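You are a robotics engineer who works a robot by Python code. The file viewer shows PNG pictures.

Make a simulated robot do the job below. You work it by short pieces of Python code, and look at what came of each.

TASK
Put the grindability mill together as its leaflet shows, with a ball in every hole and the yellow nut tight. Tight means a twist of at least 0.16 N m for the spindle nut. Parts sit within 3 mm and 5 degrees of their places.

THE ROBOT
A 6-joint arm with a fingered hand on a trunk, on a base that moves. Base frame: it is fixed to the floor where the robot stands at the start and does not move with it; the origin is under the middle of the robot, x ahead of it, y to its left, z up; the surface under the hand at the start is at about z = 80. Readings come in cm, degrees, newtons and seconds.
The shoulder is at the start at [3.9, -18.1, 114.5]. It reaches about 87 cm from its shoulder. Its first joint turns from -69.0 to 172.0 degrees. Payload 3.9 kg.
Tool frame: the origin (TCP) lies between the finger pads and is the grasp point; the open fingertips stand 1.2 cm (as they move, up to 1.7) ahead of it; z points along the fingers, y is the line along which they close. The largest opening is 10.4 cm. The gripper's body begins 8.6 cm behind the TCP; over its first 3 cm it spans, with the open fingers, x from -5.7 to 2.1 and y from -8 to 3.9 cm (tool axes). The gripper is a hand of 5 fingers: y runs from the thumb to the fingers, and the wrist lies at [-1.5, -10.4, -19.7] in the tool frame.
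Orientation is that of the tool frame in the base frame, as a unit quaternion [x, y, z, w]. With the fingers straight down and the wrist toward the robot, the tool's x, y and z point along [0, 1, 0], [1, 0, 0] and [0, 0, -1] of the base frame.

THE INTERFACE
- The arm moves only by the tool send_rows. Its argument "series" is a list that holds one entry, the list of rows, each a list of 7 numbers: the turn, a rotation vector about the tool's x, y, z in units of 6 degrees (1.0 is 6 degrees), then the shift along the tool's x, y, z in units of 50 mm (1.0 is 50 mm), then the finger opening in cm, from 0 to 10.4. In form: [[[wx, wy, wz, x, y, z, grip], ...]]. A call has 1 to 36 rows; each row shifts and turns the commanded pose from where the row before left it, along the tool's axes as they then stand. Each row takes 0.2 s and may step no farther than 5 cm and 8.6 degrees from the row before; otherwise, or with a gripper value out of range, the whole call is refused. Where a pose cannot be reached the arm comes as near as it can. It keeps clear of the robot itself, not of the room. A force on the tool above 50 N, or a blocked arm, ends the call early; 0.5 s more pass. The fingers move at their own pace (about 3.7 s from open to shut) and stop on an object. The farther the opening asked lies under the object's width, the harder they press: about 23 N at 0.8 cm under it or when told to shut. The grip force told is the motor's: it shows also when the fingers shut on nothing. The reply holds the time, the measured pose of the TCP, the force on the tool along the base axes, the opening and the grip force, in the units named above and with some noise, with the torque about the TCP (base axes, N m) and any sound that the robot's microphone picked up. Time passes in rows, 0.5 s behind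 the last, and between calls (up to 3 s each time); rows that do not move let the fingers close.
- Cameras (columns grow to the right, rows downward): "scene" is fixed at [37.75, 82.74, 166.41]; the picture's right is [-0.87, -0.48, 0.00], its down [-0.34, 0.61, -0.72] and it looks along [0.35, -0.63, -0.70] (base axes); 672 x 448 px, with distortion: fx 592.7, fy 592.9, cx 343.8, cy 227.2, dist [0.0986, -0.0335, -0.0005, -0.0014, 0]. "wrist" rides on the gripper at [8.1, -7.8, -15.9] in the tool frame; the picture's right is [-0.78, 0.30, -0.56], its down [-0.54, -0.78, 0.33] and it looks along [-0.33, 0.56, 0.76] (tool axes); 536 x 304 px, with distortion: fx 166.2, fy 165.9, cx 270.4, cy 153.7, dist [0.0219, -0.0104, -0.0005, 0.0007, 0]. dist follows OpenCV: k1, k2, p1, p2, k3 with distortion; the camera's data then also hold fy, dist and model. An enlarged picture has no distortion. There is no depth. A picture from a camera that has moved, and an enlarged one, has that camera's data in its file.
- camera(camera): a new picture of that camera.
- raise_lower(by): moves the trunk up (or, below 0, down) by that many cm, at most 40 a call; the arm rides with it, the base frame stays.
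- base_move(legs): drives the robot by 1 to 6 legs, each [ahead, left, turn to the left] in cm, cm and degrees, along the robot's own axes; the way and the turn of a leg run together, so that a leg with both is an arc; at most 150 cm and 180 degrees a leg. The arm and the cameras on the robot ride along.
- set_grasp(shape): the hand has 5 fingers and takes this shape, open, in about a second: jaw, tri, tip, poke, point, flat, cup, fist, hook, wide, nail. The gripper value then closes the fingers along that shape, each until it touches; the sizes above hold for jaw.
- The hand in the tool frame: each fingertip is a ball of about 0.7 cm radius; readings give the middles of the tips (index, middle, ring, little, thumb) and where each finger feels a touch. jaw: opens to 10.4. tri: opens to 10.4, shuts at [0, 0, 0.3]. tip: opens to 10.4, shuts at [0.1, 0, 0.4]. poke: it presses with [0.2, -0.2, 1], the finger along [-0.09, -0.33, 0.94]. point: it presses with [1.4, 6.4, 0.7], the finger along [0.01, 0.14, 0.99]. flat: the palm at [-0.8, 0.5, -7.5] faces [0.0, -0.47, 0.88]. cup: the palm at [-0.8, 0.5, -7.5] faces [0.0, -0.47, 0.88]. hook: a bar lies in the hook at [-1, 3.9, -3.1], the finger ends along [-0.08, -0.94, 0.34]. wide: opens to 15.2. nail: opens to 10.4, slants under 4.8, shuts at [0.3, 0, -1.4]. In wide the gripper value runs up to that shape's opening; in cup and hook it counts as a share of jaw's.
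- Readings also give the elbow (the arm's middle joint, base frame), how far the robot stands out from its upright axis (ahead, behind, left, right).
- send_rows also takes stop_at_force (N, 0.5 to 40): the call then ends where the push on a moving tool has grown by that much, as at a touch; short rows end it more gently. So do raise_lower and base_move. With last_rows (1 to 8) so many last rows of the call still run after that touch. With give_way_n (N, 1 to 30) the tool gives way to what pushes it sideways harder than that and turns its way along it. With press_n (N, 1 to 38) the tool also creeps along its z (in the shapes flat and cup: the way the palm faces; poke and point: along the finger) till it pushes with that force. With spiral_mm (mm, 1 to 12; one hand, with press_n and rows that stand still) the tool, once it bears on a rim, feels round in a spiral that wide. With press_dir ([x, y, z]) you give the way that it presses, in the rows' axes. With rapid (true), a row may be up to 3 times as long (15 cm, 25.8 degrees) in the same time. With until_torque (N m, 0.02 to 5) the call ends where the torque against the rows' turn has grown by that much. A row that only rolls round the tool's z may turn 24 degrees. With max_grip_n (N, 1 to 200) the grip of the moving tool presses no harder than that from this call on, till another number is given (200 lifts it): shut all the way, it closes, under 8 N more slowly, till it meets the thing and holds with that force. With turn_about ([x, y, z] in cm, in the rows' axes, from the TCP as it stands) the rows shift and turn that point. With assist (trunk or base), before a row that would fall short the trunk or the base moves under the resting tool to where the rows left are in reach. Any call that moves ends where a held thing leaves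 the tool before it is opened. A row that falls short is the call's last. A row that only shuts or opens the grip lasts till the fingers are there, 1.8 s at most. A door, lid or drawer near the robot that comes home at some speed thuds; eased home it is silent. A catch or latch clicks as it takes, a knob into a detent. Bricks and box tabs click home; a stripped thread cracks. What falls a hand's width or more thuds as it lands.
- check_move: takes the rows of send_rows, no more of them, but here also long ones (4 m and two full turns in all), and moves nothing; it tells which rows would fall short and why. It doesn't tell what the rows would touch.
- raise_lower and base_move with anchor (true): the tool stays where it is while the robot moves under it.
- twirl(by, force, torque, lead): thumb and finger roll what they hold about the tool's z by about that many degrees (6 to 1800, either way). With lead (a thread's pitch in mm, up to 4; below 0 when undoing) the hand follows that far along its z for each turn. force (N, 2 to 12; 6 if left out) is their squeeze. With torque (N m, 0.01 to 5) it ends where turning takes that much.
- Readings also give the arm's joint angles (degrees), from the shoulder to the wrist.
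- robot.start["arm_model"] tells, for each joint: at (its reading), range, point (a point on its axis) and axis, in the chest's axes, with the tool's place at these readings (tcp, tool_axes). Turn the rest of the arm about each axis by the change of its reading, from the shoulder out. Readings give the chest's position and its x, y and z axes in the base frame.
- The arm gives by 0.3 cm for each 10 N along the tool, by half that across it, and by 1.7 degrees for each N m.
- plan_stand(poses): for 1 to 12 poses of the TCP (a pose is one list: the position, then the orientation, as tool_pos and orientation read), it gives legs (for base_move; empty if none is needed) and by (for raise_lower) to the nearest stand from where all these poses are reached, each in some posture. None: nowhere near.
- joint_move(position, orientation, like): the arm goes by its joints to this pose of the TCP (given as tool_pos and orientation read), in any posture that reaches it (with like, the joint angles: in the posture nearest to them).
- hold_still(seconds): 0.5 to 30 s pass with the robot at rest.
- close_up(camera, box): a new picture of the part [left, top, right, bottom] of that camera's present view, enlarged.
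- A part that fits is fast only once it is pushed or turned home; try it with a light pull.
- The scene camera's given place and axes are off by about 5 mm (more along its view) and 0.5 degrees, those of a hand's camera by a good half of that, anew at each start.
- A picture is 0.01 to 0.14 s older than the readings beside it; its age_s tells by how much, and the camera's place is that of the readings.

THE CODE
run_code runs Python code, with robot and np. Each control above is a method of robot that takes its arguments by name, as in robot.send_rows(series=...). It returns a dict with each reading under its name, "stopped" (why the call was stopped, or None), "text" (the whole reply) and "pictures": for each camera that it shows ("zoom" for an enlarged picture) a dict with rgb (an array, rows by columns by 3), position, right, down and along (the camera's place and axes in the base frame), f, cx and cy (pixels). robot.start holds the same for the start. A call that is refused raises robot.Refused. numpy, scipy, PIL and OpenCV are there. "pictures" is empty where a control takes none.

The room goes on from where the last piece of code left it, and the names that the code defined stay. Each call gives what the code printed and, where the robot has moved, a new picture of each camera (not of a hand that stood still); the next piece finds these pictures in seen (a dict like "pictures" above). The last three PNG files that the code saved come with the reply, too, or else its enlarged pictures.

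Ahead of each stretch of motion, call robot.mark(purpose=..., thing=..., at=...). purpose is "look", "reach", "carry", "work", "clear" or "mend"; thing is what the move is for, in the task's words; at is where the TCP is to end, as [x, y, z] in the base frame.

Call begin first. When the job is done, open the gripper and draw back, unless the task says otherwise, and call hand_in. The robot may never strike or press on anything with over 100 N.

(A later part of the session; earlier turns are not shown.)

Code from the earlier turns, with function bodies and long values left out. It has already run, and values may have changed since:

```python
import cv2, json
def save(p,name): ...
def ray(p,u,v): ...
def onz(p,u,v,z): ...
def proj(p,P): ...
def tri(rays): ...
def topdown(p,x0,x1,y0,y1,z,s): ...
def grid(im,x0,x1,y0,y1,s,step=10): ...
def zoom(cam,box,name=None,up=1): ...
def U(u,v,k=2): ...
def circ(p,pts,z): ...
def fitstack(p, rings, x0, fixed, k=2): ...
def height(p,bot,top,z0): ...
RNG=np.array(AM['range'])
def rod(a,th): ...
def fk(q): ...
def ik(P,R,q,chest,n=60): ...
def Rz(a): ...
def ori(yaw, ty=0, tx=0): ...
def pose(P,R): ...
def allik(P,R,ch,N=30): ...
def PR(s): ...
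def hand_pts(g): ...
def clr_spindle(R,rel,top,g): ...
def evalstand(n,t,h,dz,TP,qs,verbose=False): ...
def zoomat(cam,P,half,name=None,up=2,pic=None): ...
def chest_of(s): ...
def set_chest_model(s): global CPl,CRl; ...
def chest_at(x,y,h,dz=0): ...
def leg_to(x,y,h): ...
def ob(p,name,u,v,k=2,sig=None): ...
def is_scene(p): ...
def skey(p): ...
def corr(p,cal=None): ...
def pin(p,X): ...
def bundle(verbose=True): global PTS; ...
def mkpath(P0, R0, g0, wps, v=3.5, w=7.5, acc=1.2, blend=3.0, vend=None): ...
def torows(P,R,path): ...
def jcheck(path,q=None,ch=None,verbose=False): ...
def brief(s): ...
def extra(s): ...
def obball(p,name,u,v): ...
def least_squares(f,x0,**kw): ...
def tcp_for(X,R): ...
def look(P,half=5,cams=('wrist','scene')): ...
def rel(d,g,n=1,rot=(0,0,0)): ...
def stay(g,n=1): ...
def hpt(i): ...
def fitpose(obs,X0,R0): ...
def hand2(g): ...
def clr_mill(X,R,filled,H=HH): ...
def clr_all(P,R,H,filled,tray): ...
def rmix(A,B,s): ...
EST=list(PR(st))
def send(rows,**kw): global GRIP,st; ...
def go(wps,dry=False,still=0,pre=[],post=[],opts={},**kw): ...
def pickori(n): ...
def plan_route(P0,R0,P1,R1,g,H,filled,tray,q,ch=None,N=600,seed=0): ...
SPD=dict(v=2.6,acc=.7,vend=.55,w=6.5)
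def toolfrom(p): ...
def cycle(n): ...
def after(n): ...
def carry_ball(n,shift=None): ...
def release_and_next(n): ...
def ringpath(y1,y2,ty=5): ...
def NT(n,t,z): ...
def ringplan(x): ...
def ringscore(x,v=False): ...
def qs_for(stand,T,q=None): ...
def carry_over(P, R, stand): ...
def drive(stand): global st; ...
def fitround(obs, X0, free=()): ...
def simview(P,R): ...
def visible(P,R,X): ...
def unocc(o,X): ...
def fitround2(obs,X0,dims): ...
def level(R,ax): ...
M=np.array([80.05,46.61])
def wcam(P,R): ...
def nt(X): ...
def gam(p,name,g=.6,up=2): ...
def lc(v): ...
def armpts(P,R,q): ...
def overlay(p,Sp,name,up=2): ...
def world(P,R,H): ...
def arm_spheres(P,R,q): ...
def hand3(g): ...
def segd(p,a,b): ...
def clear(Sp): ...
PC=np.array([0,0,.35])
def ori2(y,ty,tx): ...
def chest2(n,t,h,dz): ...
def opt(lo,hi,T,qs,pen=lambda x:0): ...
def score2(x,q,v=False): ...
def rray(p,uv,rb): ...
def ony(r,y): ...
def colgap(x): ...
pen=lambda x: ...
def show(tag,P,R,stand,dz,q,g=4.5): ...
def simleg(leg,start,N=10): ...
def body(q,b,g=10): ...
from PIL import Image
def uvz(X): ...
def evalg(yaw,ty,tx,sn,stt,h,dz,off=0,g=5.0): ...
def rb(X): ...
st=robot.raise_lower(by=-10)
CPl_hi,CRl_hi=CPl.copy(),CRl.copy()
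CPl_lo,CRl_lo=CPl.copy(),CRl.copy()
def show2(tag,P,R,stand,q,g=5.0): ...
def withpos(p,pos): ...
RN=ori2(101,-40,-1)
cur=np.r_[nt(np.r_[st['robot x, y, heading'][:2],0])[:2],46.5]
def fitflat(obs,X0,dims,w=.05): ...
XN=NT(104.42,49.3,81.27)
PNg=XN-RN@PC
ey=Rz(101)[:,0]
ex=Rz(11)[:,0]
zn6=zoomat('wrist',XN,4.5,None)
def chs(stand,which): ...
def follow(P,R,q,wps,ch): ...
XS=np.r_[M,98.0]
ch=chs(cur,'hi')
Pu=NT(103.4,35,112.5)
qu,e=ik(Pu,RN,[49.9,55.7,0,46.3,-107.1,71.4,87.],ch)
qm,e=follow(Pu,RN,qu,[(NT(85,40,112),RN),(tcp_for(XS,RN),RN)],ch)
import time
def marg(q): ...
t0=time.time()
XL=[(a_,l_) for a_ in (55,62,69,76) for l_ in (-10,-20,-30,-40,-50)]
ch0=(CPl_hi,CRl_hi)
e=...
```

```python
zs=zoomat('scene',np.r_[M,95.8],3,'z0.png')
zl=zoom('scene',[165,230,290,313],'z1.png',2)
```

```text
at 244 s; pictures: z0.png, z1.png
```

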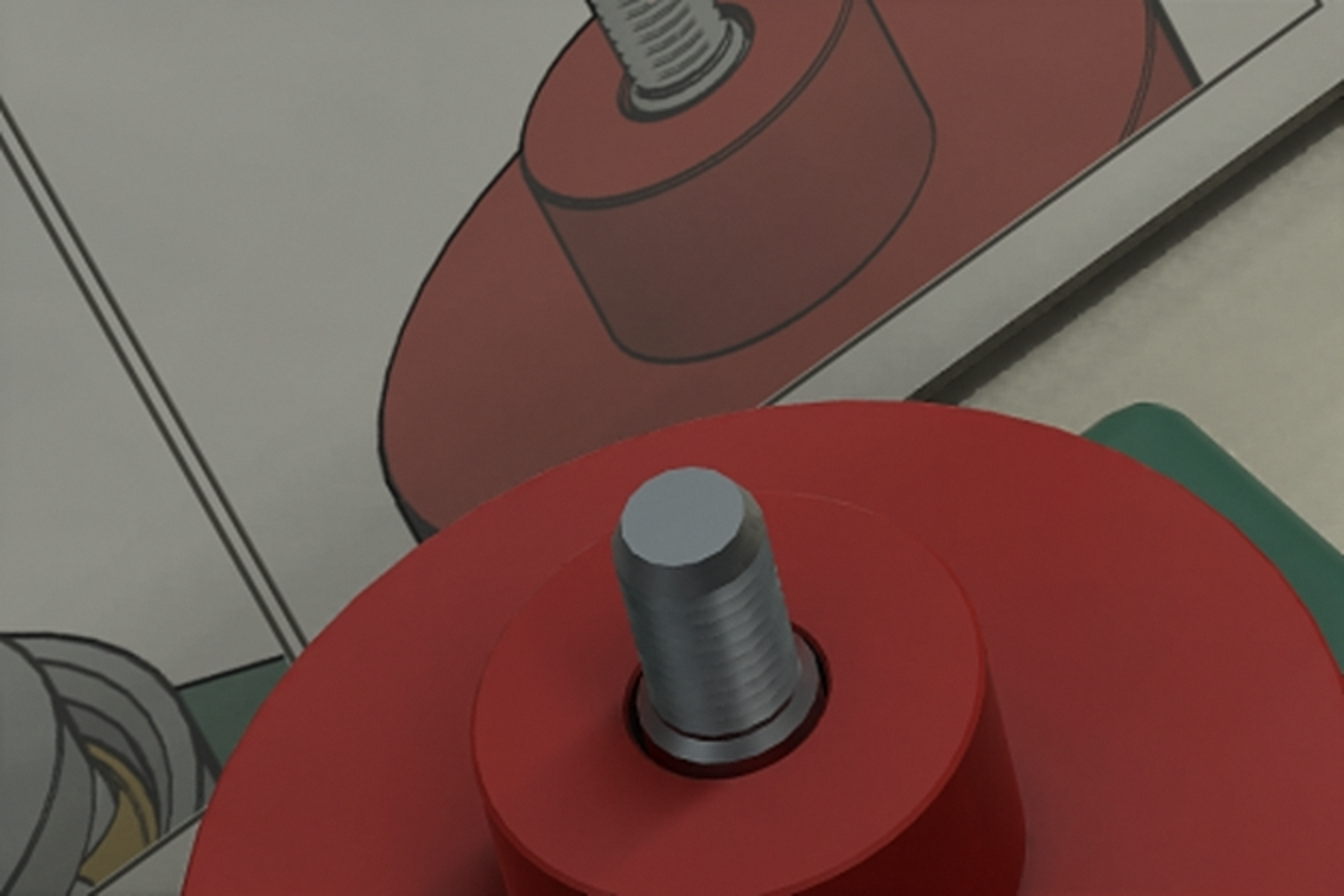

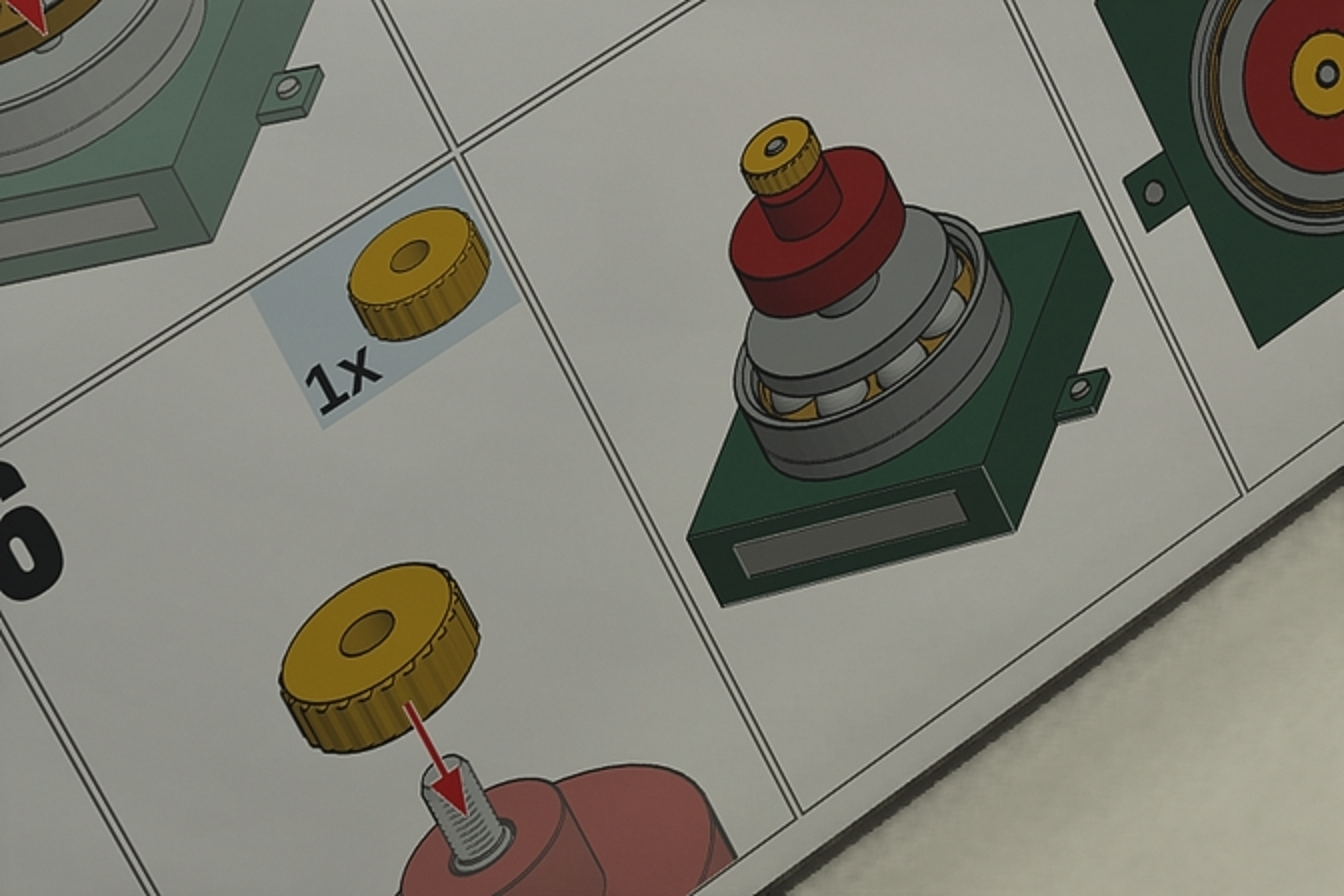

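```python
Pa=EST[0].copy();Ra=EST[1].copy()
wp=[(Pa+NT(0,-.6,1.8),Ra,0,1.5),(NT(104.1,39,85.0),Ra,0,4),(NT(103.6,35,94),Ra,0)]
q=np.array(st['joint angles'])
for p_,r_,g_ in mkpath(*EST,0,wp,v=2.0,acc=.45,vend=.5,w=4): q=show2('arm',p_,r_,cur,q,3.4)
for s_ in np.linspace(0,1,6):
    ch=(chs(cur,'lo')[0]*(1-s_)+chs(cur,'hi')[0]*s_,rmix(chs(cur,'lo')[1],chs(cur,'hi')[1],s_));P_=NT(103.6,35,94+20*s_)
    q,e=ik(P_,Ra,q,ch);print(nt(P_),q.round(),round(e,2),clear(np.r_[world(P_,Ra,hand3(3.4)),arm_spheres(P_,Ra,q)]).round(1))
SM=np.r_[nt(np.r_[M,0]-Rz(46.5)@[55,-33,0])[:2],46.5];print(SM)
for s_ in np.linspace(0,1,6):
    P2_=P_+NT(*(SM-cur)[:2],0)*s_;print(nt(P2_),clear(np.r_[world(P2_,Ra,hand3(3.4)),arm_spheres(P2_,Ra,q),[[*(P2_+[0,0,-.3]),2]]]).round(1))
```

```text
arm [104.33  49.24  81.86] [  65.   41.    0.   29. -113.   59.   64.] 0.01 [ 3.3  2.4  2.4 18.  23.1 29.7] 88.5 elbow [72.4 18.8 95.8]
arm [104.33  48.95  82.51] [  65.   41.    0.   31. -113.   60.   66.] 0.01 [ 3.3  2.6  2.6 18.3 22.9 29.8] 88.6 elbow [72.5 18.4 95.8]
arm [104.32  48.16  83.31] [  63.   43.    0.   33. -112.   61.   67.] 0.0 [ 3.2  3.   2.8 19.  22.5 30.1] 88.7 elbow [72.6 17.6 95.6]
arm [104.29  46.67  83.72] [  61.   45.    0.   37. -110.   62.   69.] 0.0 [ 3.2  2.8  2.9 20.5 21.8 30.8] 88.4 elbow [72.7 16.1 95.1]
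arm [104.24  44.83  84.03] [  57.   47.    0.   41. -108.   63.   70.] 0.0 [ 3.2  2.6  3.  22.2 20.7 31.7] 88.1 elbow [72.8 14.3 94.7]
arm [104.2   42.98  84.34] [  54.   50.    0.   44. -105.   64.   71.] 0.0 [ 3.2  2.5  3.1 24.  19.3 32.7] 87.9 elbow [72.9 12.5 94.4]
arm [104.14  41.19  84.84] [  51.   52.    0.   47. -101.   64.   72.] 0.0 [ 3.2  2.8  3.2 25.8 17.9 33.7] 87.9 elbow [73.  10.7 94.4]
arm [104.07  39.58  85.76] [ 48.  55.   0.  49. -99.  64.  73.] 0.0 [ 3.3  3.2  3.5 27.4 16.7 34.6] 88.3 elbow [73.1  9.  94.8]
arm [103.99  38.28  87.1 ] [ 47.  57.   0.  52. -96.  65.  74.] 0.0 [ 3.3  3.5  3.9 28.6 15.7 35.3] 88.9 elbow [73.2  7.7 95.4]
arm [103.89  37.35  88.71] [ 46.  60.   0.  53. -95.  66.  76.] 0.0 [ 3.4  3.7  4.5 29.6 14.9 35.9] 89.6 elbow [73.4  6.7 96.1]
arm [103.8   36.59  90.42] [ 47.  61.   0.  54. -94.  68.  77.] 0.0 [ 3.5  4.3  5.1 30.3 14.3 36.3] 90.4 elbow [73.6  6.  96.9]
arm [103.71  35.91  91.95] [ 47.  63.   0.  55. -94.  69.  78.] 0.0 [ 3.5  4.2  5.7 31.  13.9 36.7] 91.1 elbow [73.8  5.5 97.6]
arm [103.65  35.42  93.06] [ 47.  64.   0.  56. -93.  70.  79.] 0.02 [ 3.6  4.2  6.1 31.5 13.6 37. ] 91.6 elbow [73.9  5.1 98.1]
arm [103.61  35.11  93.74] [ 48.  65.   0.  56. -93.  70.  80.] 0.01 [ 3.6  4.2  6.4 31.8 13.4 37.2] 91.9 elbow [74.   4.9 98.4]
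arm [103.6  35.   94. ] [ 48.  65.   0.  56. -93.  71.  80.] 0.0 [ 3.6  4.3  6.5 31.9 13.4 37.3] 92.0 elbow [74.   4.8 98.5]
[103.6  35.   94. ] [ 48.  65.   0.  56. -93.  71.  80.] 0.0 [ 3.6  4.3  6.5 31.9 13.4 37.3]
[103.6  35.   98. ] [ 48.  63.   0.  55. -95.  71.  79.] 0.0 [ 3.6  3.   7.4 31.9 13.6 37.6]
[103.6  35.  102. ] [ 49.  61.   0.  53. -98.  72.  78.] 0.0 [ 3.6  3.3  8.7 31.9 13.8 38.2]
[103.6  35.  106. ] [  49.   60.    0.   51. -100.   72.   77.] 0.0 [ 3.6  5.3 10.6 31.9 14.4 39.1]
[103.6  35.  110. ] [  49.   58.    0.   49. -102.   73.   76.] 0.0 [ 3.6  7.8 13.2 31.9 15.7 40.5]
[103.6  35.  114. ] [  50.   56.    0.   47. -104.   73.   75.] 0.0 [ 3.6 10.9 16.4 31.9 17.7 42.1]
[10.71 32.93 46.5 ]
[103.6  35.  114. ] [ 3.6 10.9 16.4 31.9 17.7 42.1]
[100.92  38.73 114.  ] [ 6.4  8.7 14.  29.  20.3 38.3]
[ 98.24  42.46 114.  ] [ 9.2  6.8 12.2 26.6 23.4 34.5]
[ 95.55  46.18 114.  ] [12.   5.5 10.9 24.6 26.8 31.1]
[ 92.87  49.91 114.  ] [14.7  5.  10.  23.2 30.5 27.9]
[ 90.19  53.64 114.  ] [17.5  5.5  9.7 22.6 34.4 25.1]
at 244 s; pictures: none, as the robot has not moved
```

```python
robot.mark(purpose='carry',thing='yellow nut',at=[float(M[0]),float(M[1]),98.0])
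go(wp,v=2.0,acc=.45,vend=.5,w=4)
def handzoom(name='z0.png',half=4.5,gm=.7):
    z_=zoomat('wrist',PR(st)[0]+PR(st)[1]@PC,half,None);Image.fromarray((255*(z_['rgb']/255.)**gm).astype('uint8')).resize((1072,612),Image.BICUBIC).save(name);return z_
zn8=handzoom()
```

```text
stopped: None | t 247.6 [108.87, 9.31, 94.07] F [0.8, -0.4, 0.3] T [0.02, -0.01, -0.01] gap 3.31 gf 11.8 q [47.8, 65.2, 0.0, 57.1, -92.6, 71.2, 80.0]
  > touch: [[0.05, 1.89, 0.28], -, -, -, [0.06, -1.63, 0.37]]
  miss [-0.09  0.03  0.07] [-0.16  0.11  0.47]
at 248 s; pictures: scene, wrist, z0.png
```

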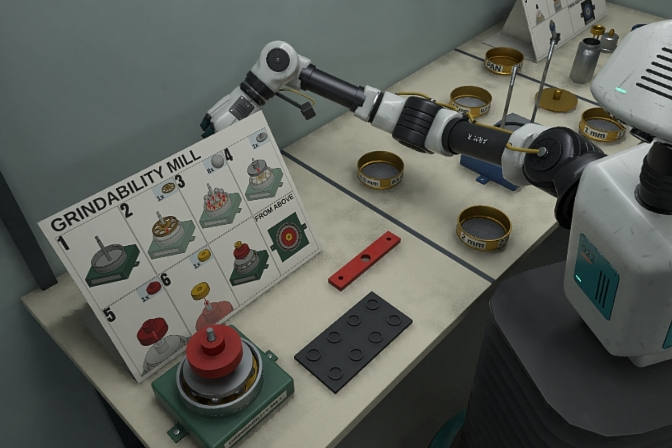

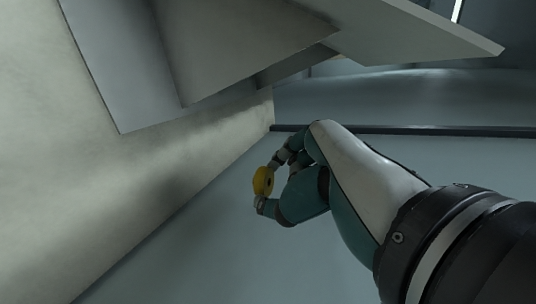

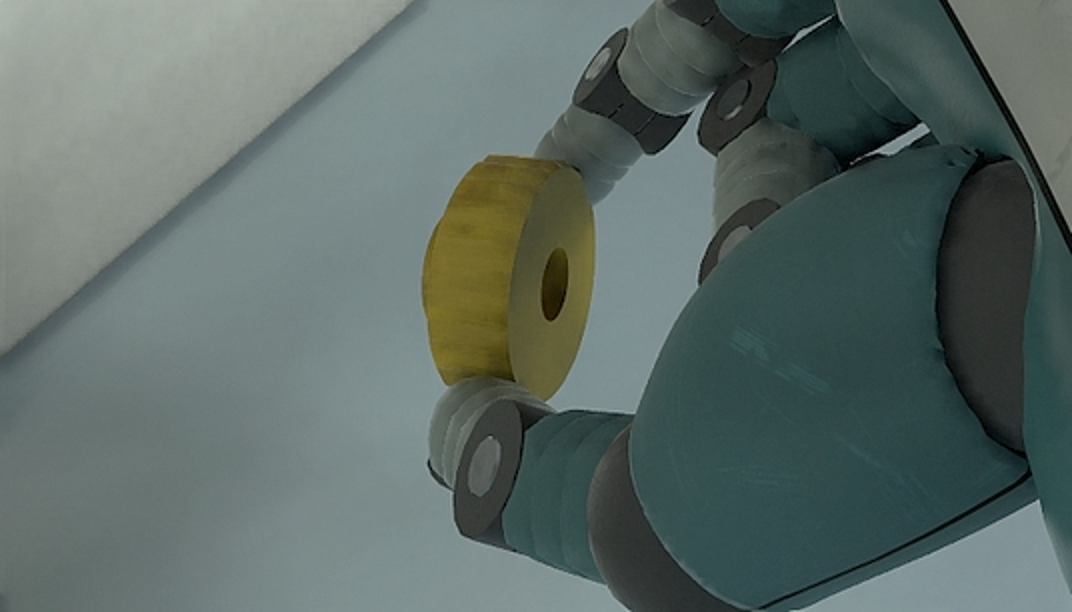

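```python
robot.mark(purpose='carry',thing='yellow nut',at=[float(M[0]),float(M[1]),98.0])
st=robot.raise_lower(by=20);brief(st);extra(st);EST[:]=PR(st);print(nt(PR(st)[0]),st['chest position'])
P_,R_=PR(st);q=np.array(st['joint angles'])
cl=min(clear(np.r_[world(P_+NT(*(SM-cur)[:2],0)*s_,R_,hand3(3.4)),arm_spheres(P_+NT(*(SM-cur)[:2],0)*s_,R_,q)]).min() for s_ in np.linspace(0,1,12));print(cl)
if not st['stopped'] and P_[2]>113 and cl>3:
    drive(SM);set_chest_model(st)
    zn9=handzoom();zs9=zoomat('scene',PR(st)[0],4,'z1.png')
```

```text
stopped: None | t 250.6 [109.02, 9.21, 113.96] F [0.7, 0.0, -0.4] T [-0.01, -0.01, -0.04] gap 3.31 gf 11.7 q [51.0, 56.0, 0.0, 45.3, -104.9, 73.1, 73.9]
  > touch: [[0.09, 1.75, 0.31], -, -, -, [0.04, -1.73, 0.32]]
[103.68  34.95 113.96] [25.3, 6.15, 129.16]
3.5461103395776705
stopped: None | t 253.0 [100.69, 30.3, 113.93] F [1.2, 0.4, -0.4] T [-0.02, 0.03, 0.01] gap 3.31 gf 12.4 q [51.6, 55.8, 0.0, 44.9, -105.6, 73.7, 74.0]
  > touch: [[0.08, 1.81, 0.25], -, -, -, [-0.01, -1.68, 0.36]]
[18.14, 29.72, 46.1]
at 253 s; pictures: scene, wrist, z0.png, z1.png
```

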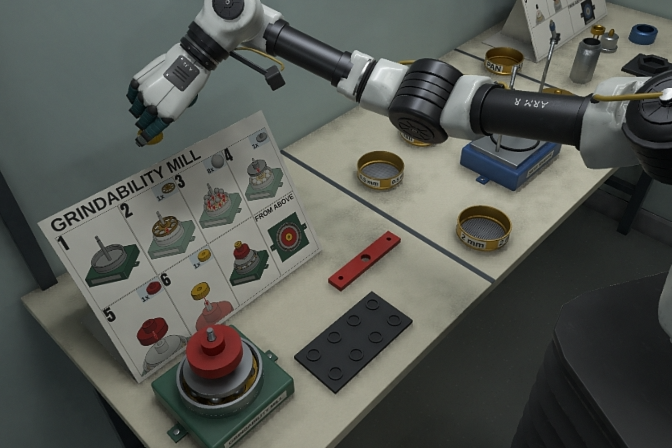

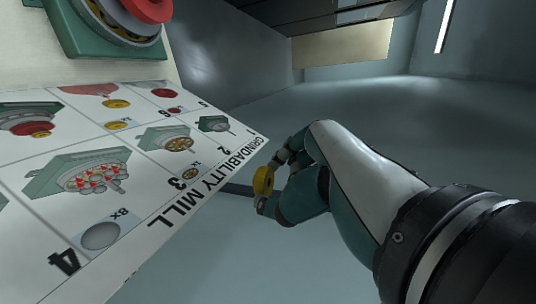

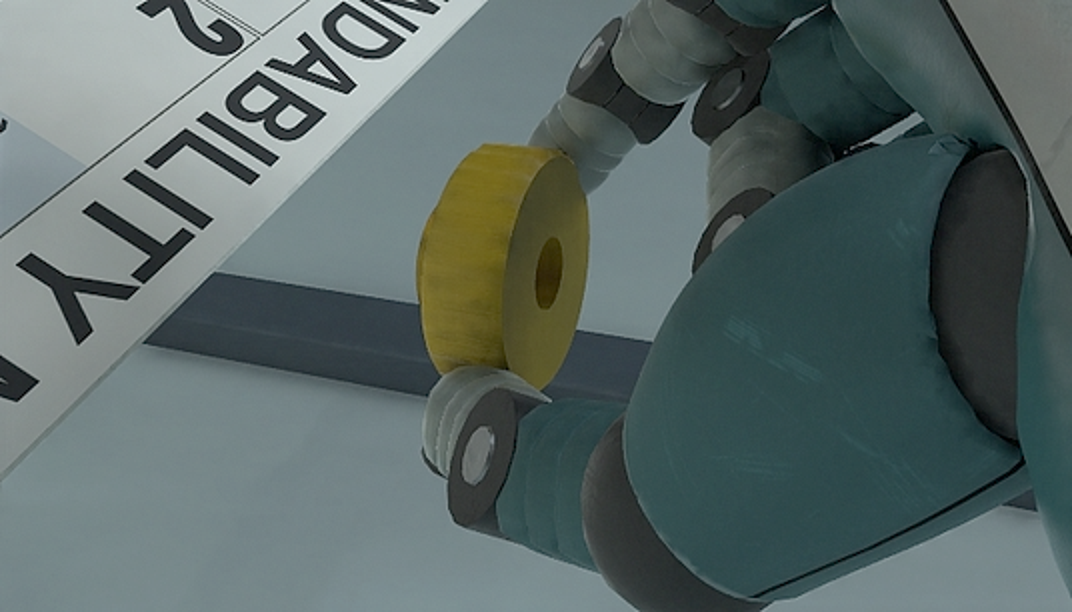

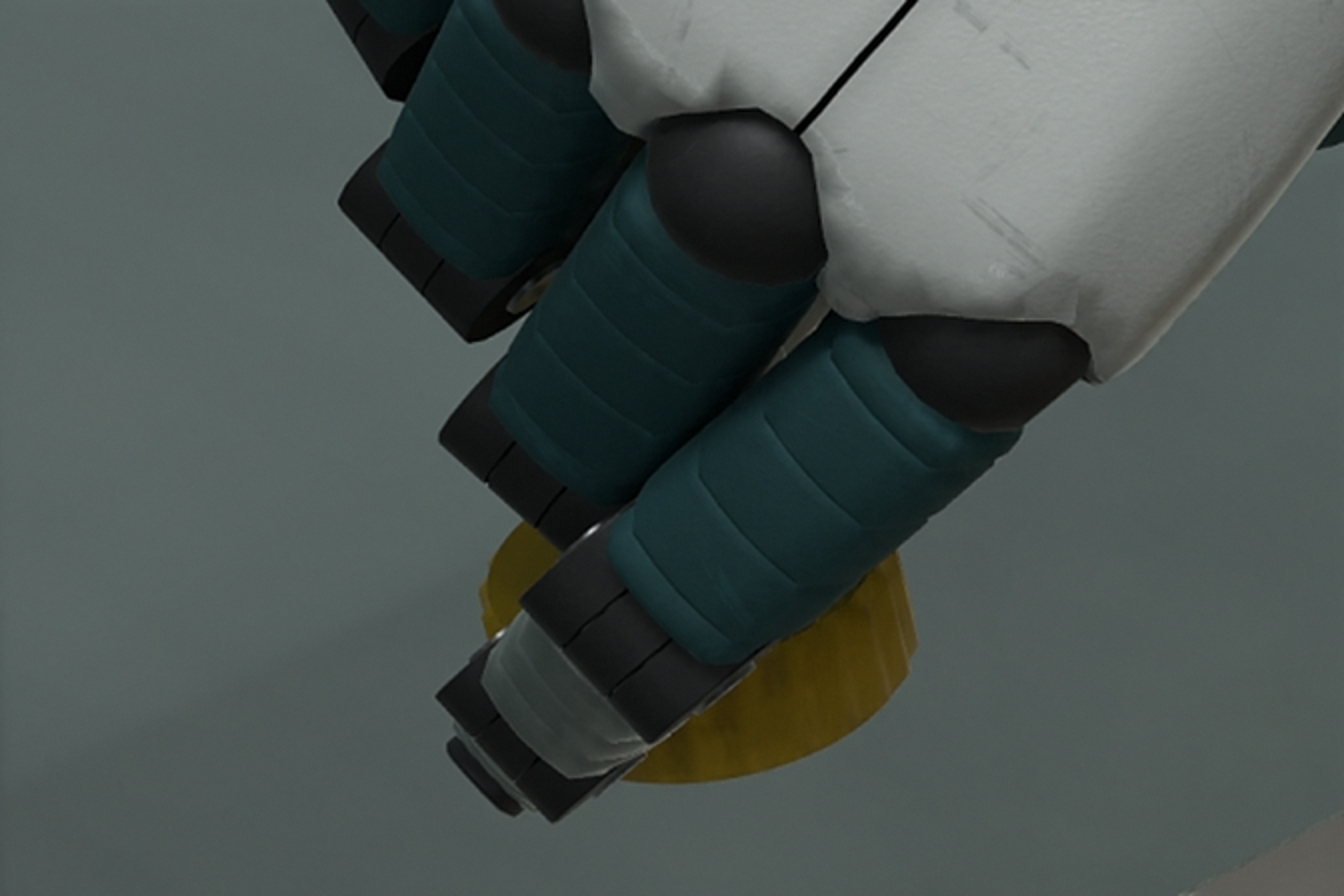

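```python
def fitnut(obs,X0,n0,dims,w=3):
    names=list(dims);n0=np.array(n0,float)/np.linalg.norm(n0);e1=np.cross(n0,[.3,1,0]);e1/=np.linalg.norm(e1);e2=np.cross(n0,e1);th=np.linspace(0,2*np.pi,360)
    def nv(v): n=n0+(v[3]*e1+v[4]*e2)*.3;return n/np.linalg.norm(n)
    def res(v):
        d=dict(zip(names,v[5:]));d[0]=0;out=[];n=nv(v);a=np.cross(n,e2);a/=np.linalg.norm(a);b=np.cross(n,a)
        for p,r,dz,pts in obs:
            pc=corr(p);c=v[:3]-n*d[dz];C=proj(pc,c+d[r]*(np.outer(np.cos(th),a)+np.outer(np.sin(th),b)));sc=((c-pc['position'])@pc['along'])/pc['f']
            for q_ in pts: out.append(cv2.pointPolygonTest((C*20).astype(np.float32),tuple(float(a_)*20 for a_ in U(*q_)),True)/20*sc)
        return np.array(out+[(d[k]-dims[k])*(w if k=='r' else .5) for k in names])
    s=least_squares(res,np.r_[X0,0,0,[dims[k] for k in names]],jac=lambda v:np.array([(res(v+e*.01)-res(v-e*.01))/.02 for e in np.eye(len(v))]).T)
    return s.x[:3],nv(s.x),{k:round(float(a),2) for k,a in zip(names,s.x[5:])},round(float(np.abs(s.fun).max()),3)
top8=[(508,335),(513,268),(527,212),(548,175),(567,164),(585,185),(595,245),(589,310),(572,365),(550,398),(512,372)]
hole8=[(541,292),(559,248),(569,275),(551,321)]
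bot8=[(429,335),(436,365),(447,385),(446,208),(463,178),(484,158)]
Pt,Rt=toolfrom(zn8)
for r_ in (1.70,1.72,1.74):
    X_,n_,dm,e_=fitnut([(zn8,'r',0,top8),(zn8,'h',0,hole8),(zn8,'rb','d',bot8)],Pt+Rt@PC+[0,0,.6],[0,0,1],dict(r=r_,h=.55,rb=r_+.05,d=1.2))
    print(r_,'top-pinch',np.round([(X_-Pt-Rt@PC)@a_ for a_ in (ex,ey,np.array([0,0,1]))],2),'axis',np.degrees([n_@ex,n_@ey]).round(1),'tool',(Rt.T@(X_-Pt)).round(2),(Rt.T@n_).round(3),dm,e_)
```

```text
1.7 top-pinch [-0.28  0.16  0.56] axis [-0.1  0.4] tool [-0.14  0.17 -0.25] [-0.64  0.02 -0.77] {'r': 1.7, 'h': 0.53, 'rb': 1.72, 'd': 1.17} 0.022
1.72 top-pinch [-0.1   0.25  0.49] axis [-0.1  0.4] tool [-0.23  0.26 -0.08] [-0.64  0.02 -0.77] {'r': 1.72, 'h': 0.53, 'rb': 1.74, 'd': 1.18} 0.021
1.74 top-pinch [0.08 0.34 0.41] axis [-0.1  0.4] tool [-0.32  0.35  0.09] [-0.64  0.02 -0.77] {'r': 1.74, 'h': 0.54, 'rb': 1.76, 'd': 1.19} 0.021
at 253 s; pictures: none, as the robot has not moved
```

```python
NC=np.array([.05,.1,.32]);NAX=Rt.T@n_
def Rn(y): return ori2(y,-40,-1)
YP=156;RP=Rn(YP);PHV=np.r_[M,98.9]-RP@NC
wp=[(NT(80,58,112.5),Rn(120),0,6),(PHV+[0,0,3.5],RP,0,3),(PHV,RP,0)]
q=np.array(st['joint angles']);curM=np.r_[nt(np.r_[st['robot x, y, heading'][:2],0])[:2],st['robot x, y, heading'][2]]
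for p_,r_,g_ in mkpath(*EST,0,wp,**SPD): q=show2('arm',p_,r_,curM,q,3.4)
for y in range(YP,75,-10): q=show2(y,np.r_[M,97.7]-Rn(y)@NC,Rn(y),curM,q,3.4)
for y in (105,100,95,90,85,80,75,70,65,60):
    for ty in (-20,0): q,e=ik(np.r_[M,97.],ori2(y,ty,0),q,chest_of(st))
    print(y,q.round(),round(e,2))
go(wp,dry=True,**SPD)
```

```text
arm [ 90.14  53.62 113.87] [  52.   56.    0.   44. -105.   74.   73.] 0.01 [17.5  6.2 10.7 22.7 35.  24.9] 113.1 elbow [ 59.   25.6 119.6]
arm [ 89.11  54.07 113.73] [  50.   56.    0.   46. -104.   75.   73.] 0.0 [18.3  6.3 10.6 23.3 34.6 24.1] 112.7 elbow [ 58.9  25.3 119.2]
arm [ 87.49  54.77 113.51] [  48.   56.    0.   49. -101.   75.   73.] 0.0 [19.   6.9 10.4 24.3 34.1 22.8] 112.0 elbow [ 58.7  24.9 118.5]
arm [ 85.27  55.73 113.21] [ 45.  56.   0.  53. -99.  77.  73.] 0.0 [20.   8.  10.6 25.9 33.6 21. ] 111.3 elbow [ 58.4  24.5 117.8]
arm [ 83.04  56.69 112.85] [ 43.  55.   0.  57. -97.  78.  72.] 0.0 [21.   9.4 11.2 27.3 33.2 19.2] 110.5 elbow [ 58.1  24.3 117. ]
arm [ 80.87  57.64 112.23] [ 41.  54.   0.  59. -95.  79.  71.] 0.0 [21.9 10.8 11.9 28.5 33.1 17.2] 109.8 elbow [ 57.8  24.3 116.3]
arm [ 78.79  58.58 111.33] [ 39.  53.   0.  61. -93.  80.  69.] 0.0 [22.7 12.1 12.6 29.7 33.2 15.2] 109.0 elbow [ 57.5  24.6 115.5]
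arm [ 76.84  59.47 110.15] [ 38.  52.   0.  62. -92.  82.  66.] 0.0 [23.4 13.1 13.3 30.9 33.6 13.3] 108.2 elbow [ 57.1  25.  114.7]
arm [ 74.99  60.33 108.8 ] [ 38.  50.   0.  62. -92.  85.  62.] 0.0 [24.  13.4 14.2 32.2 34.2 11.3] 107.3 elbow [ 56.7  25.7 113.8]
arm [ 73.14  61.18 107.43] [ 38.  47.   0.  61. -92.  87.  58.] 0.0 [24.6 12.7 14.9 33.5 35.   9.7] 106.5 elbow [ 56.2  26.6 113. ]
arm [ 71.29  62.04 106.07] [ 38.  45.   0.  61. -93.  90.  55.] 0.0 [25.3 12.2 14.  33.9 36.   8.3] 105.7 elbow [ 55.7  27.5 112.2]
arm [ 69.45  62.9  104.71] [ 38.  43.   0.  60. -94.  92.  51.] 0.0 [26.  11.9 13.2 33.5 37.1  6.9] 105.0 elbow [ 55.1  28.6 111.5]
arm [ 67.73  63.7  103.27] [ 38.  40.   0.  59. -95.  95.  47.] 0.0 [26.7 11.7 12.6 33.2 38.2  5.3] 104.3 elbow [ 54.5  29.7 110.8]
arm [ 66.93  64.07 101.64] [ 37.  39.   0.  57. -96.  95.  44.] 0.0 [27.2 11.3 11.8 33.2 38.7  3.7] 103.7 elbow [ 54.   30.1 110.2]
arm [ 66.72  64.16 100.32] [ 37.  38.   0.  56. -97.  95.  43.] 0.0 [27.4 10.8 11.1 33.3 38.8  2.3] 103.3 elbow [ 53.7  30.2 109.8]
arm [66.69 64.18 99.49] [ 36.  38.   0.  55. -97.  94.  42.] 0.01 [27.5 10.5 10.7 33.4 38.9  1.5] 103.0 elbow [ 53.6  30.3 109.6]
arm [66.69 64.18 99.18] [ 36.  38.   0.  55. -97.  94.  41.] 0.0 [27.5 10.4 10.5 33.5 38.9  1.2] 102.9 elbow [ 53.5  30.3 109.5]
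156 [66.69 64.18 97.98] [ 36.  37.   0.  54. -97.  93.  40.] 0.0 [27.7  9.9 10.  33.6 39.  -0. ] 102.4 elbow [ 53.3  30.3 109.2]
146 [66.66 64.17 97.98] [ 29.  39.   0.  63. -95.  83.  50.] 0.01 [29.6 11.7 11.8 35.9 36.5 -0. ] 101.4 elbow [ 52.6  27.5 107.9]
136 [66.63 64.16 97.98] [ 24.  41.   0.  72. -96.  74.  61.] 0.01 [31.7 13.6 13.9 38.  34.4 -0. ] 100.6 elbow [ 52.1  25.1 107.1]
126 [66.59 64.16 97.98] [  19.   42.    0.   79. -100.   65.   74.] 0.01 [33.8 15.8 16.  39.4 32.8 -0. ] 100.2 elbow [ 51.7  23.3 106.7]
116 [66.56 64.17 97.98] [  16.   43.    0.   86. -108.   58.   88.] 0.02 [35.9 16.6 18.3 39.7 31.8 -0. ] 99.9 elbow [ 51.3  22.1 106.4]
106 [66.53 64.19 97.98] [  15.   42.    0.   91. -119.   55.  104.] 0.0 [38.1 16.8 20.8 40.1 31.6 -0. ] 99.6 elbow [ 50.9  21.7 106.1]
96 [66.5  64.2  97.98] [  15.   41.    0.   96. -133.   56.  120.] 0.0 [40.4 17.1 22.8 40.5 32.1 -0. ] 99.0 elbow [ 50.4  22.1 105.5]
86 [66.47 64.23 97.98] [  16.   38.    0.  101. -147.   61.  134.] 0.02 [42.  17.4 23.1 40.5 33.7 -0. ] 98.1 elbow [ 49.5  23.3 104.6]
76 [66.45 64.25 97.98] [  17.   33.    0.  104. -160.   67.  144.] 0.01 [42.1 17.8 23.1 40.1 36.  -0. ] 96.9 elbow [ 48.2  25.3 103.4]
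105 [  42.   34.    0.   55. -119.   91.  106.] 0.0
100 [  40.   34.    0.   59. -119.   88.  112.] 0.0
95 [  38.   35.    0.   62. -119.   86.  118.] 0.0
90 [  36.   35.    0.   65. -120.   84.  124.] 0.0
85 [  34.   36.    0.   68. -121.   81.  130.] 0.0
80 [  33.   36.    0.   71. -123.   80.  136.] 0.0
75 [  31.   37.    0.   74. -125.   78.  142.] 0.0
70 [  30.   37.    0.   76. -127.   77.  149.] 0.0
65 [  29.   37.    0.   79. -130.   76.  155.] 0.0
60 [  28.   37.    0.   81. -133.   76.  161.] 0.0
{'n': 17, 'err': 0.01, 'dq': 4, 'margin': 20, 'elz': 109, 'q6': 74, 'q': array([ 36.,  38.,   0.,  55., -97.,  94.,  41.])}
every row is in reach
fingertips at the last pose, as now bent (base frame): [[78.1, 47.5, 98.9], [79.2, 43.5, 104.2], [79.7, 44.2, 105.7], [80.0, 44.6, 107.0], [82.2, 45.7, 99.0]]
at 253 s; pictures: scene, wrist
```

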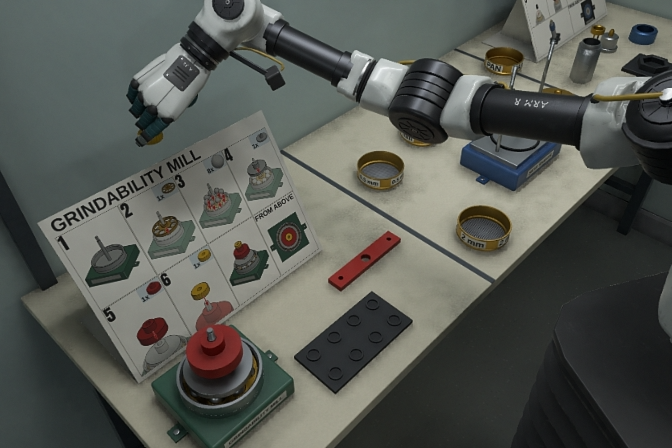

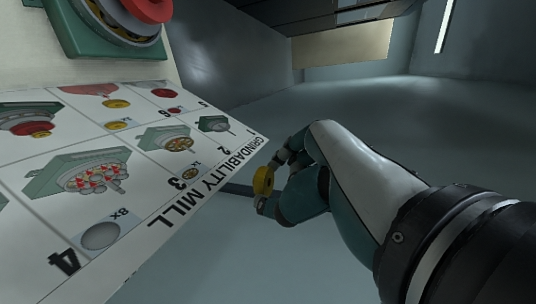

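```python
robot.mark(purpose='carry',thing='yellow nut',at=[float(M[0]),float(M[1]),98.0])
go(wp,**SPD)
zw10,zs10=look(np.r_[M,97.5],3.6)
```

```text
stopped: None | t 256.7 [79.96, 46.47, 99.27] F [-0.2, 0.4, -0.8] T [0.02, 0.01, -0.03] gap 3.31 gf 12.2 q [35.9, 37.6, 0.0, 56.1, -96.7, 93.8, 41.9]
  > touch: [[0.09, 1.92, 0.37], -, -, -, [-0.04, -1.68, 0.35]]
  miss [-0.12  0.06  0.09] [ 0.15  0.03 -0.12]
at 257 s; pictures: scene, wrist, z0.png, z1.png
```

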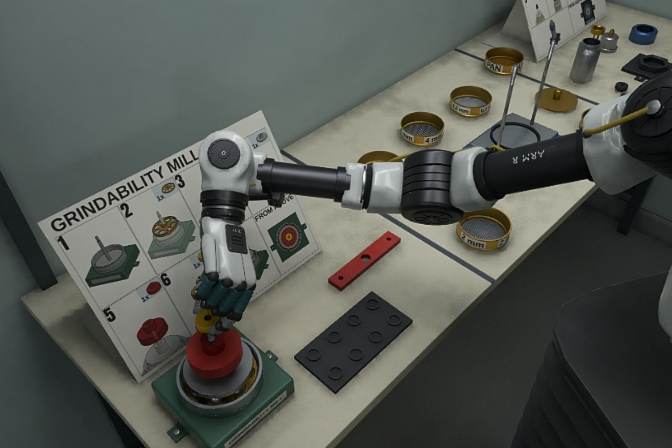

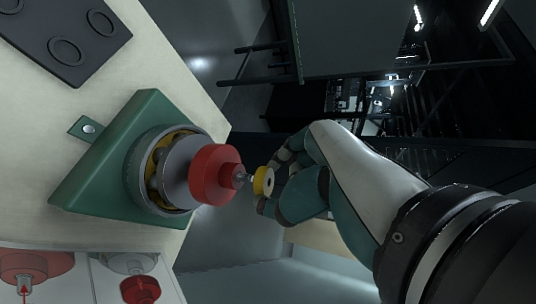

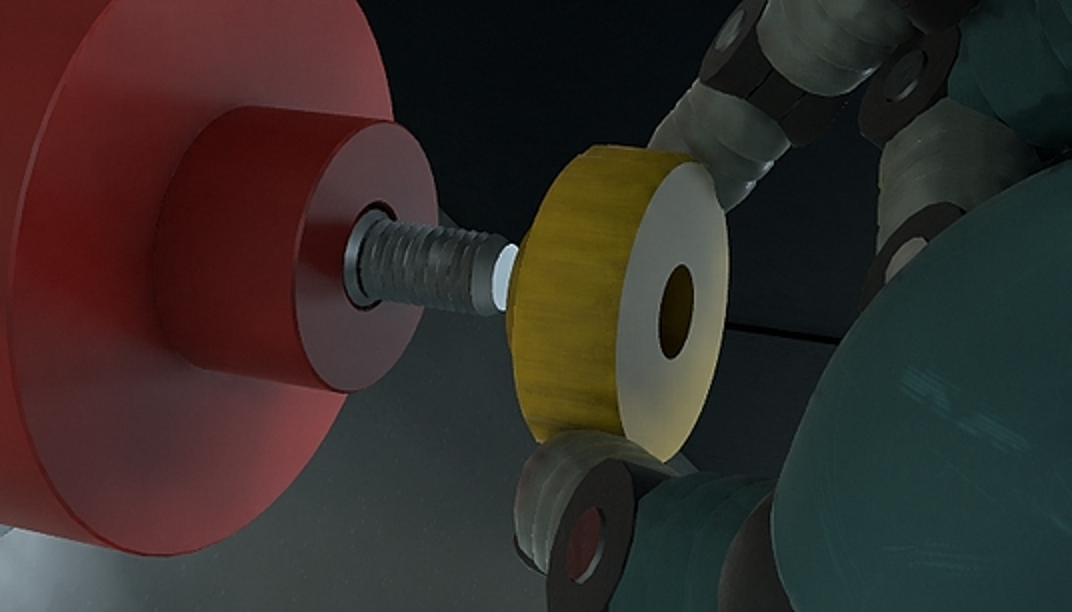

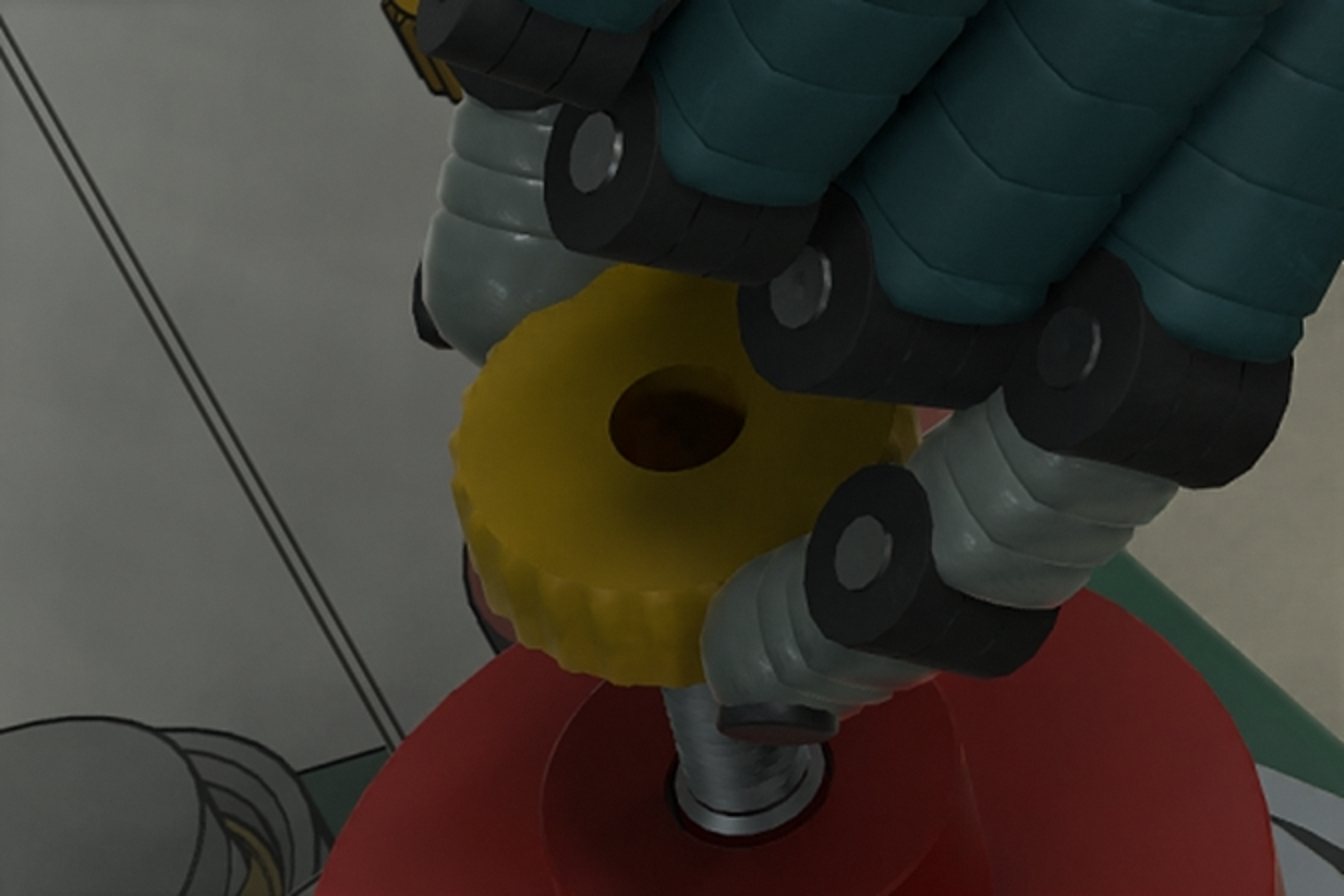

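```python
Xs,e1=tri([ray(corr(zw10),*U(507,277)),ray(corr(zs),*U(682,516))]);Xh,e2=tri([ray(corr(zw10),*U(676,312)),ray(corr(zs10),*U(678,418))])
print(Xs,e1,Xh,e2,(Xh-Xs).round(3))
top10=[(615,360),(621,295),(638,230),(663,182),(690,162),(716,192),(729,265),(722,345),(700,415),(668,460),(622,420)]
hole10=[(658,320),(682,264),(694,300),(671,359)]
bot10=[(513,350),(520,405),(537,440),(533,218),(555,180),(580,153)]
hs=[(610,426),(640,375),(690,365),(746,411),(720,457),(668,472),(625,458)]
X_,n_,dm,e_=fitnut([(zw10,'r',0,top10),(zw10,'h',0,hole10),(zw10,'rb','d',bot10),(zs10,'h',0,hs)],Xh,[0,0,1],dict(r=1.72,h=.54,rb=1.75,d=1.2),w=.2)
print(X_,np.degrees(n_[:2]),dm,e_,toolfrom(zw10)[0])
print('bottom offset',(Xh-1.8*n_-Xs).round(3))
```

```text
[79.82 46.82 97.18] [np.float64(0.029916198869375427), np.float64(0.02991619886937476)] [79.96 46.5  99.49] [np.float64(0.027078219657601488), np.float64(0.027078219657616177)] [ 0.14 -0.33  2.31]
[79.96 46.51 99.5 ] [-0.74 -0.95] {'r': 1.67, 'h': 0.53, 'rb': 1.72, 'd': 1.17} 0.042 [80.15 46.49 99.21]
bottom offset [ 0.16 -0.3   0.51]
at 257 s; pictures: none, as the robot has not moved
```

```python
Xb,e3=tri([ray(corr(zw10),*U(370,256)),ray(corr(zs10),*U(748,782))]);print(Xb,e3,Xs-Xb)
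Xb2,e3=tri([ray(corr(zw10),*U(370,256)),ray(corr(zs),*U(727,697))]);print(Xb2,e3)
print(proj(corr(zs),np.r_[M,96.74])*2,proj(corr(zw10),np.r_[M,96.74])*2)
hub=[(293,290),(300,215),(320,165),(355,130),(388,120),(420,145),(437,205),(420,315),(390,368),(345,392),(310,365)]
print(fitnut([(zw10,'r',0,hub),(zs,'r',0,[(473,740),(490,660),(560,570),(780,492),(880,515),(960,590),(984,680),(955,780),(880,850),(520,850)])],Xb,[0,0,1],dict(r=1.65),w=.1))
```

```text
[79.8  46.89 95.25] [np.float64(0.03351461871376209), np.float64(0.0335146187137784)] [ 0.02 -0.06  1.93]
[79.8  46.87 95.26] [np.float64(0.03620759076750977), np.float64(0.03620759076751201)]
[[681.02 517.47]] [[461.54 286.  ]]
(array([79.77, 46.87, 95.25]), array([-0.02,  0.  ,  1.  ]), {'r': 1.68}, 0.067)
at 257 s; pictures: none, as the robot has not moved
```

```python
robot.mark(purpose='carry',thing='yellow nut',at=[79.85,46.8,98.3])
Pstart=PR(st)[0].copy()
send(rel([-.14,.31,-.25],0,2)+rel([0,0,-1.0],0,8),stop_at_force=2.5);print(PR(st)[0]-Pstart)
zw11,zs11=look(np.r_[M,97.5],3.6)
```

```text
stopped: None | t 259.0 [79.91, 46.69, 97.8] F [0.9, 0.1, 0.2] T [-0.04, -0.05, 0.01] gap 3.31 gf 12.1 q [35.3, 36.8, 0.0, 55.0, -97.3, 92.9, 40.4]
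  > touch: [[0.17, 1.71, 0.31], -, -, -, [-0.04, -1.71, 0.27]]
[-0.05  0.22 -1.47]
at 259 s; pictures: scene, wrist, z0.png, z1.png
```

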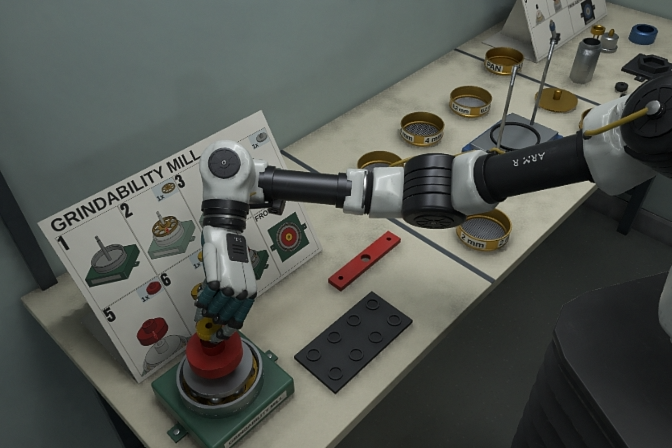

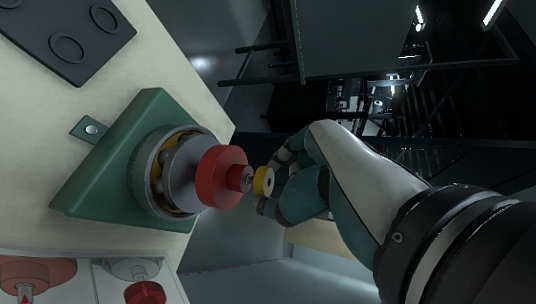

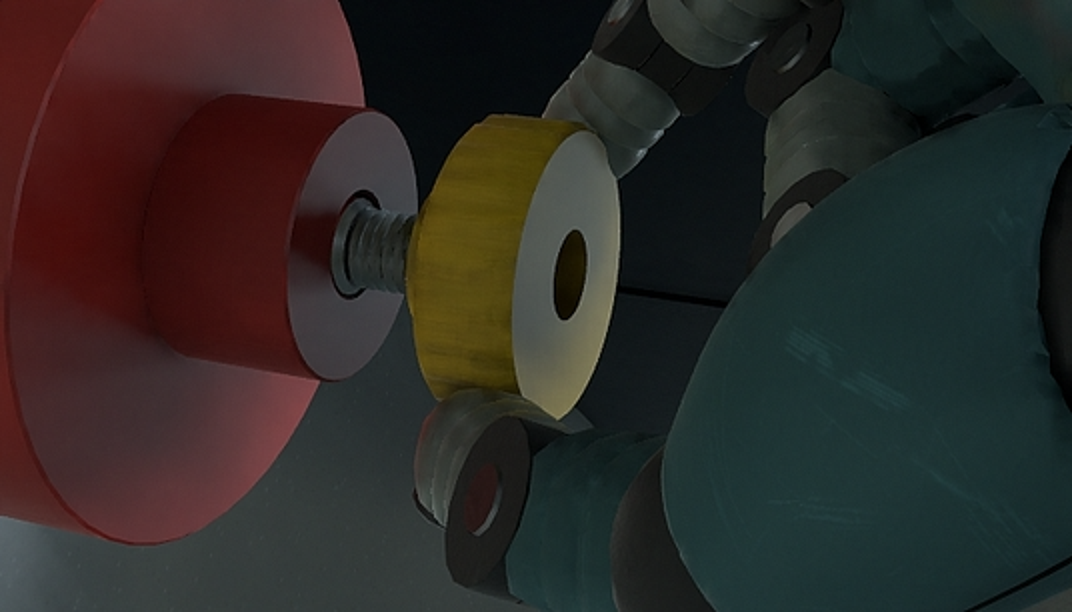

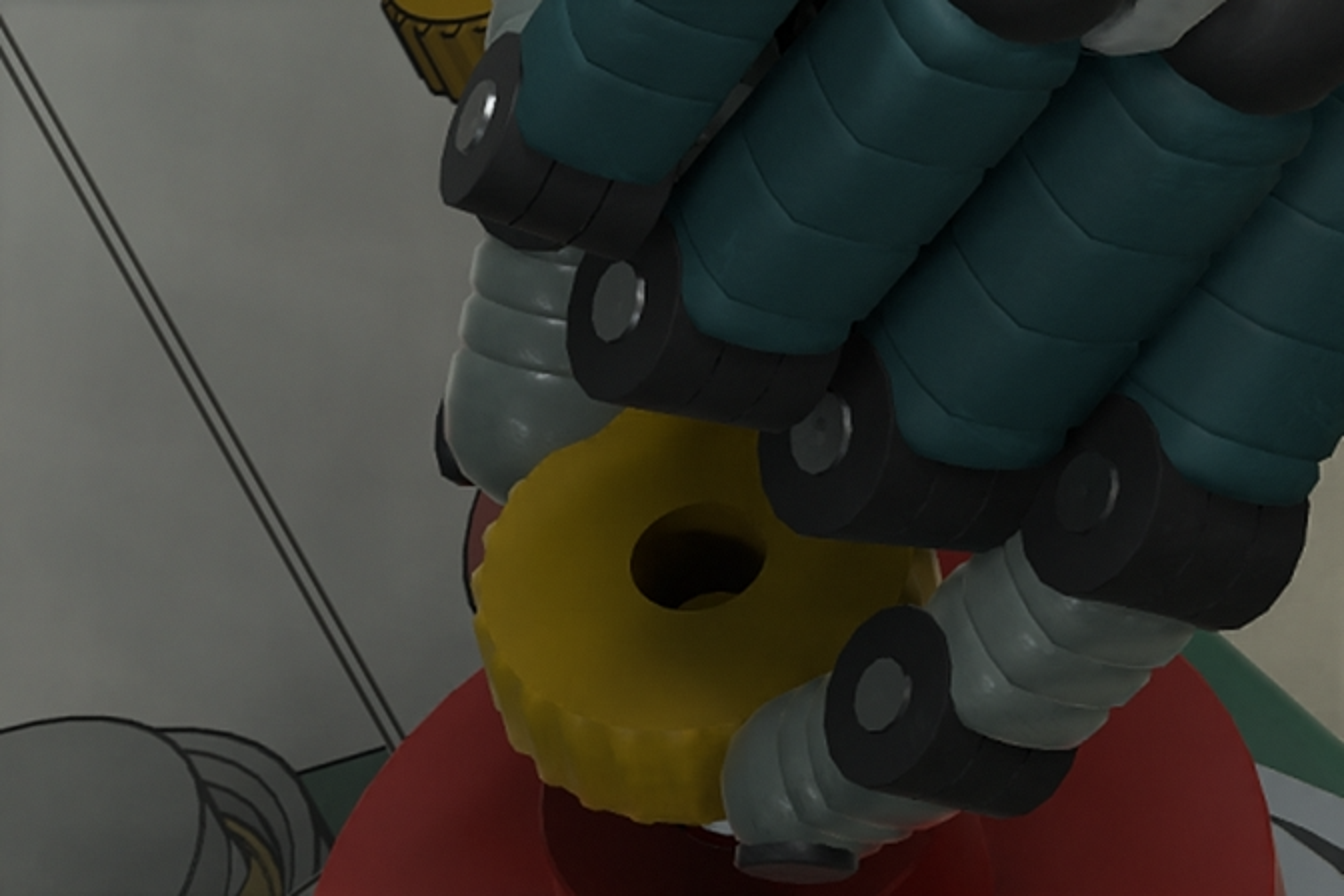

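```python
robot.mark(purpose='carry',thing='yellow nut',at=[79.9,46.7,97.3])
send(rel([0,0,-1.1],0,10),stop_at_force=2.5);print(PR(st)[0]-Pstart)
zw12,zs12=look(np.r_[M,97.5],3.6)
```

```text
stopped: stopped in row 8: the force on the tool changed by as much as was asked; the commanded pose now lies on the row's line, as far along as the tool got | t 261.2 [80.05, 46.69, 97.37] F [-0.1, 0.4, -0.1] T [-0.03, -0.01, -0.01] gap 3.28 gf 11.9 q [35.2, 36.5, 0.0, 54.3, -97.5, 92.6, 39.7]
  > touch: [[0.09, 1.79, 0.37], -, -, -, [0.04, -1.72, 0.28]]
[ 0.09  0.22 -1.9 ]
at 261 s; pictures: scene, wrist, z0.png, z1.png
```

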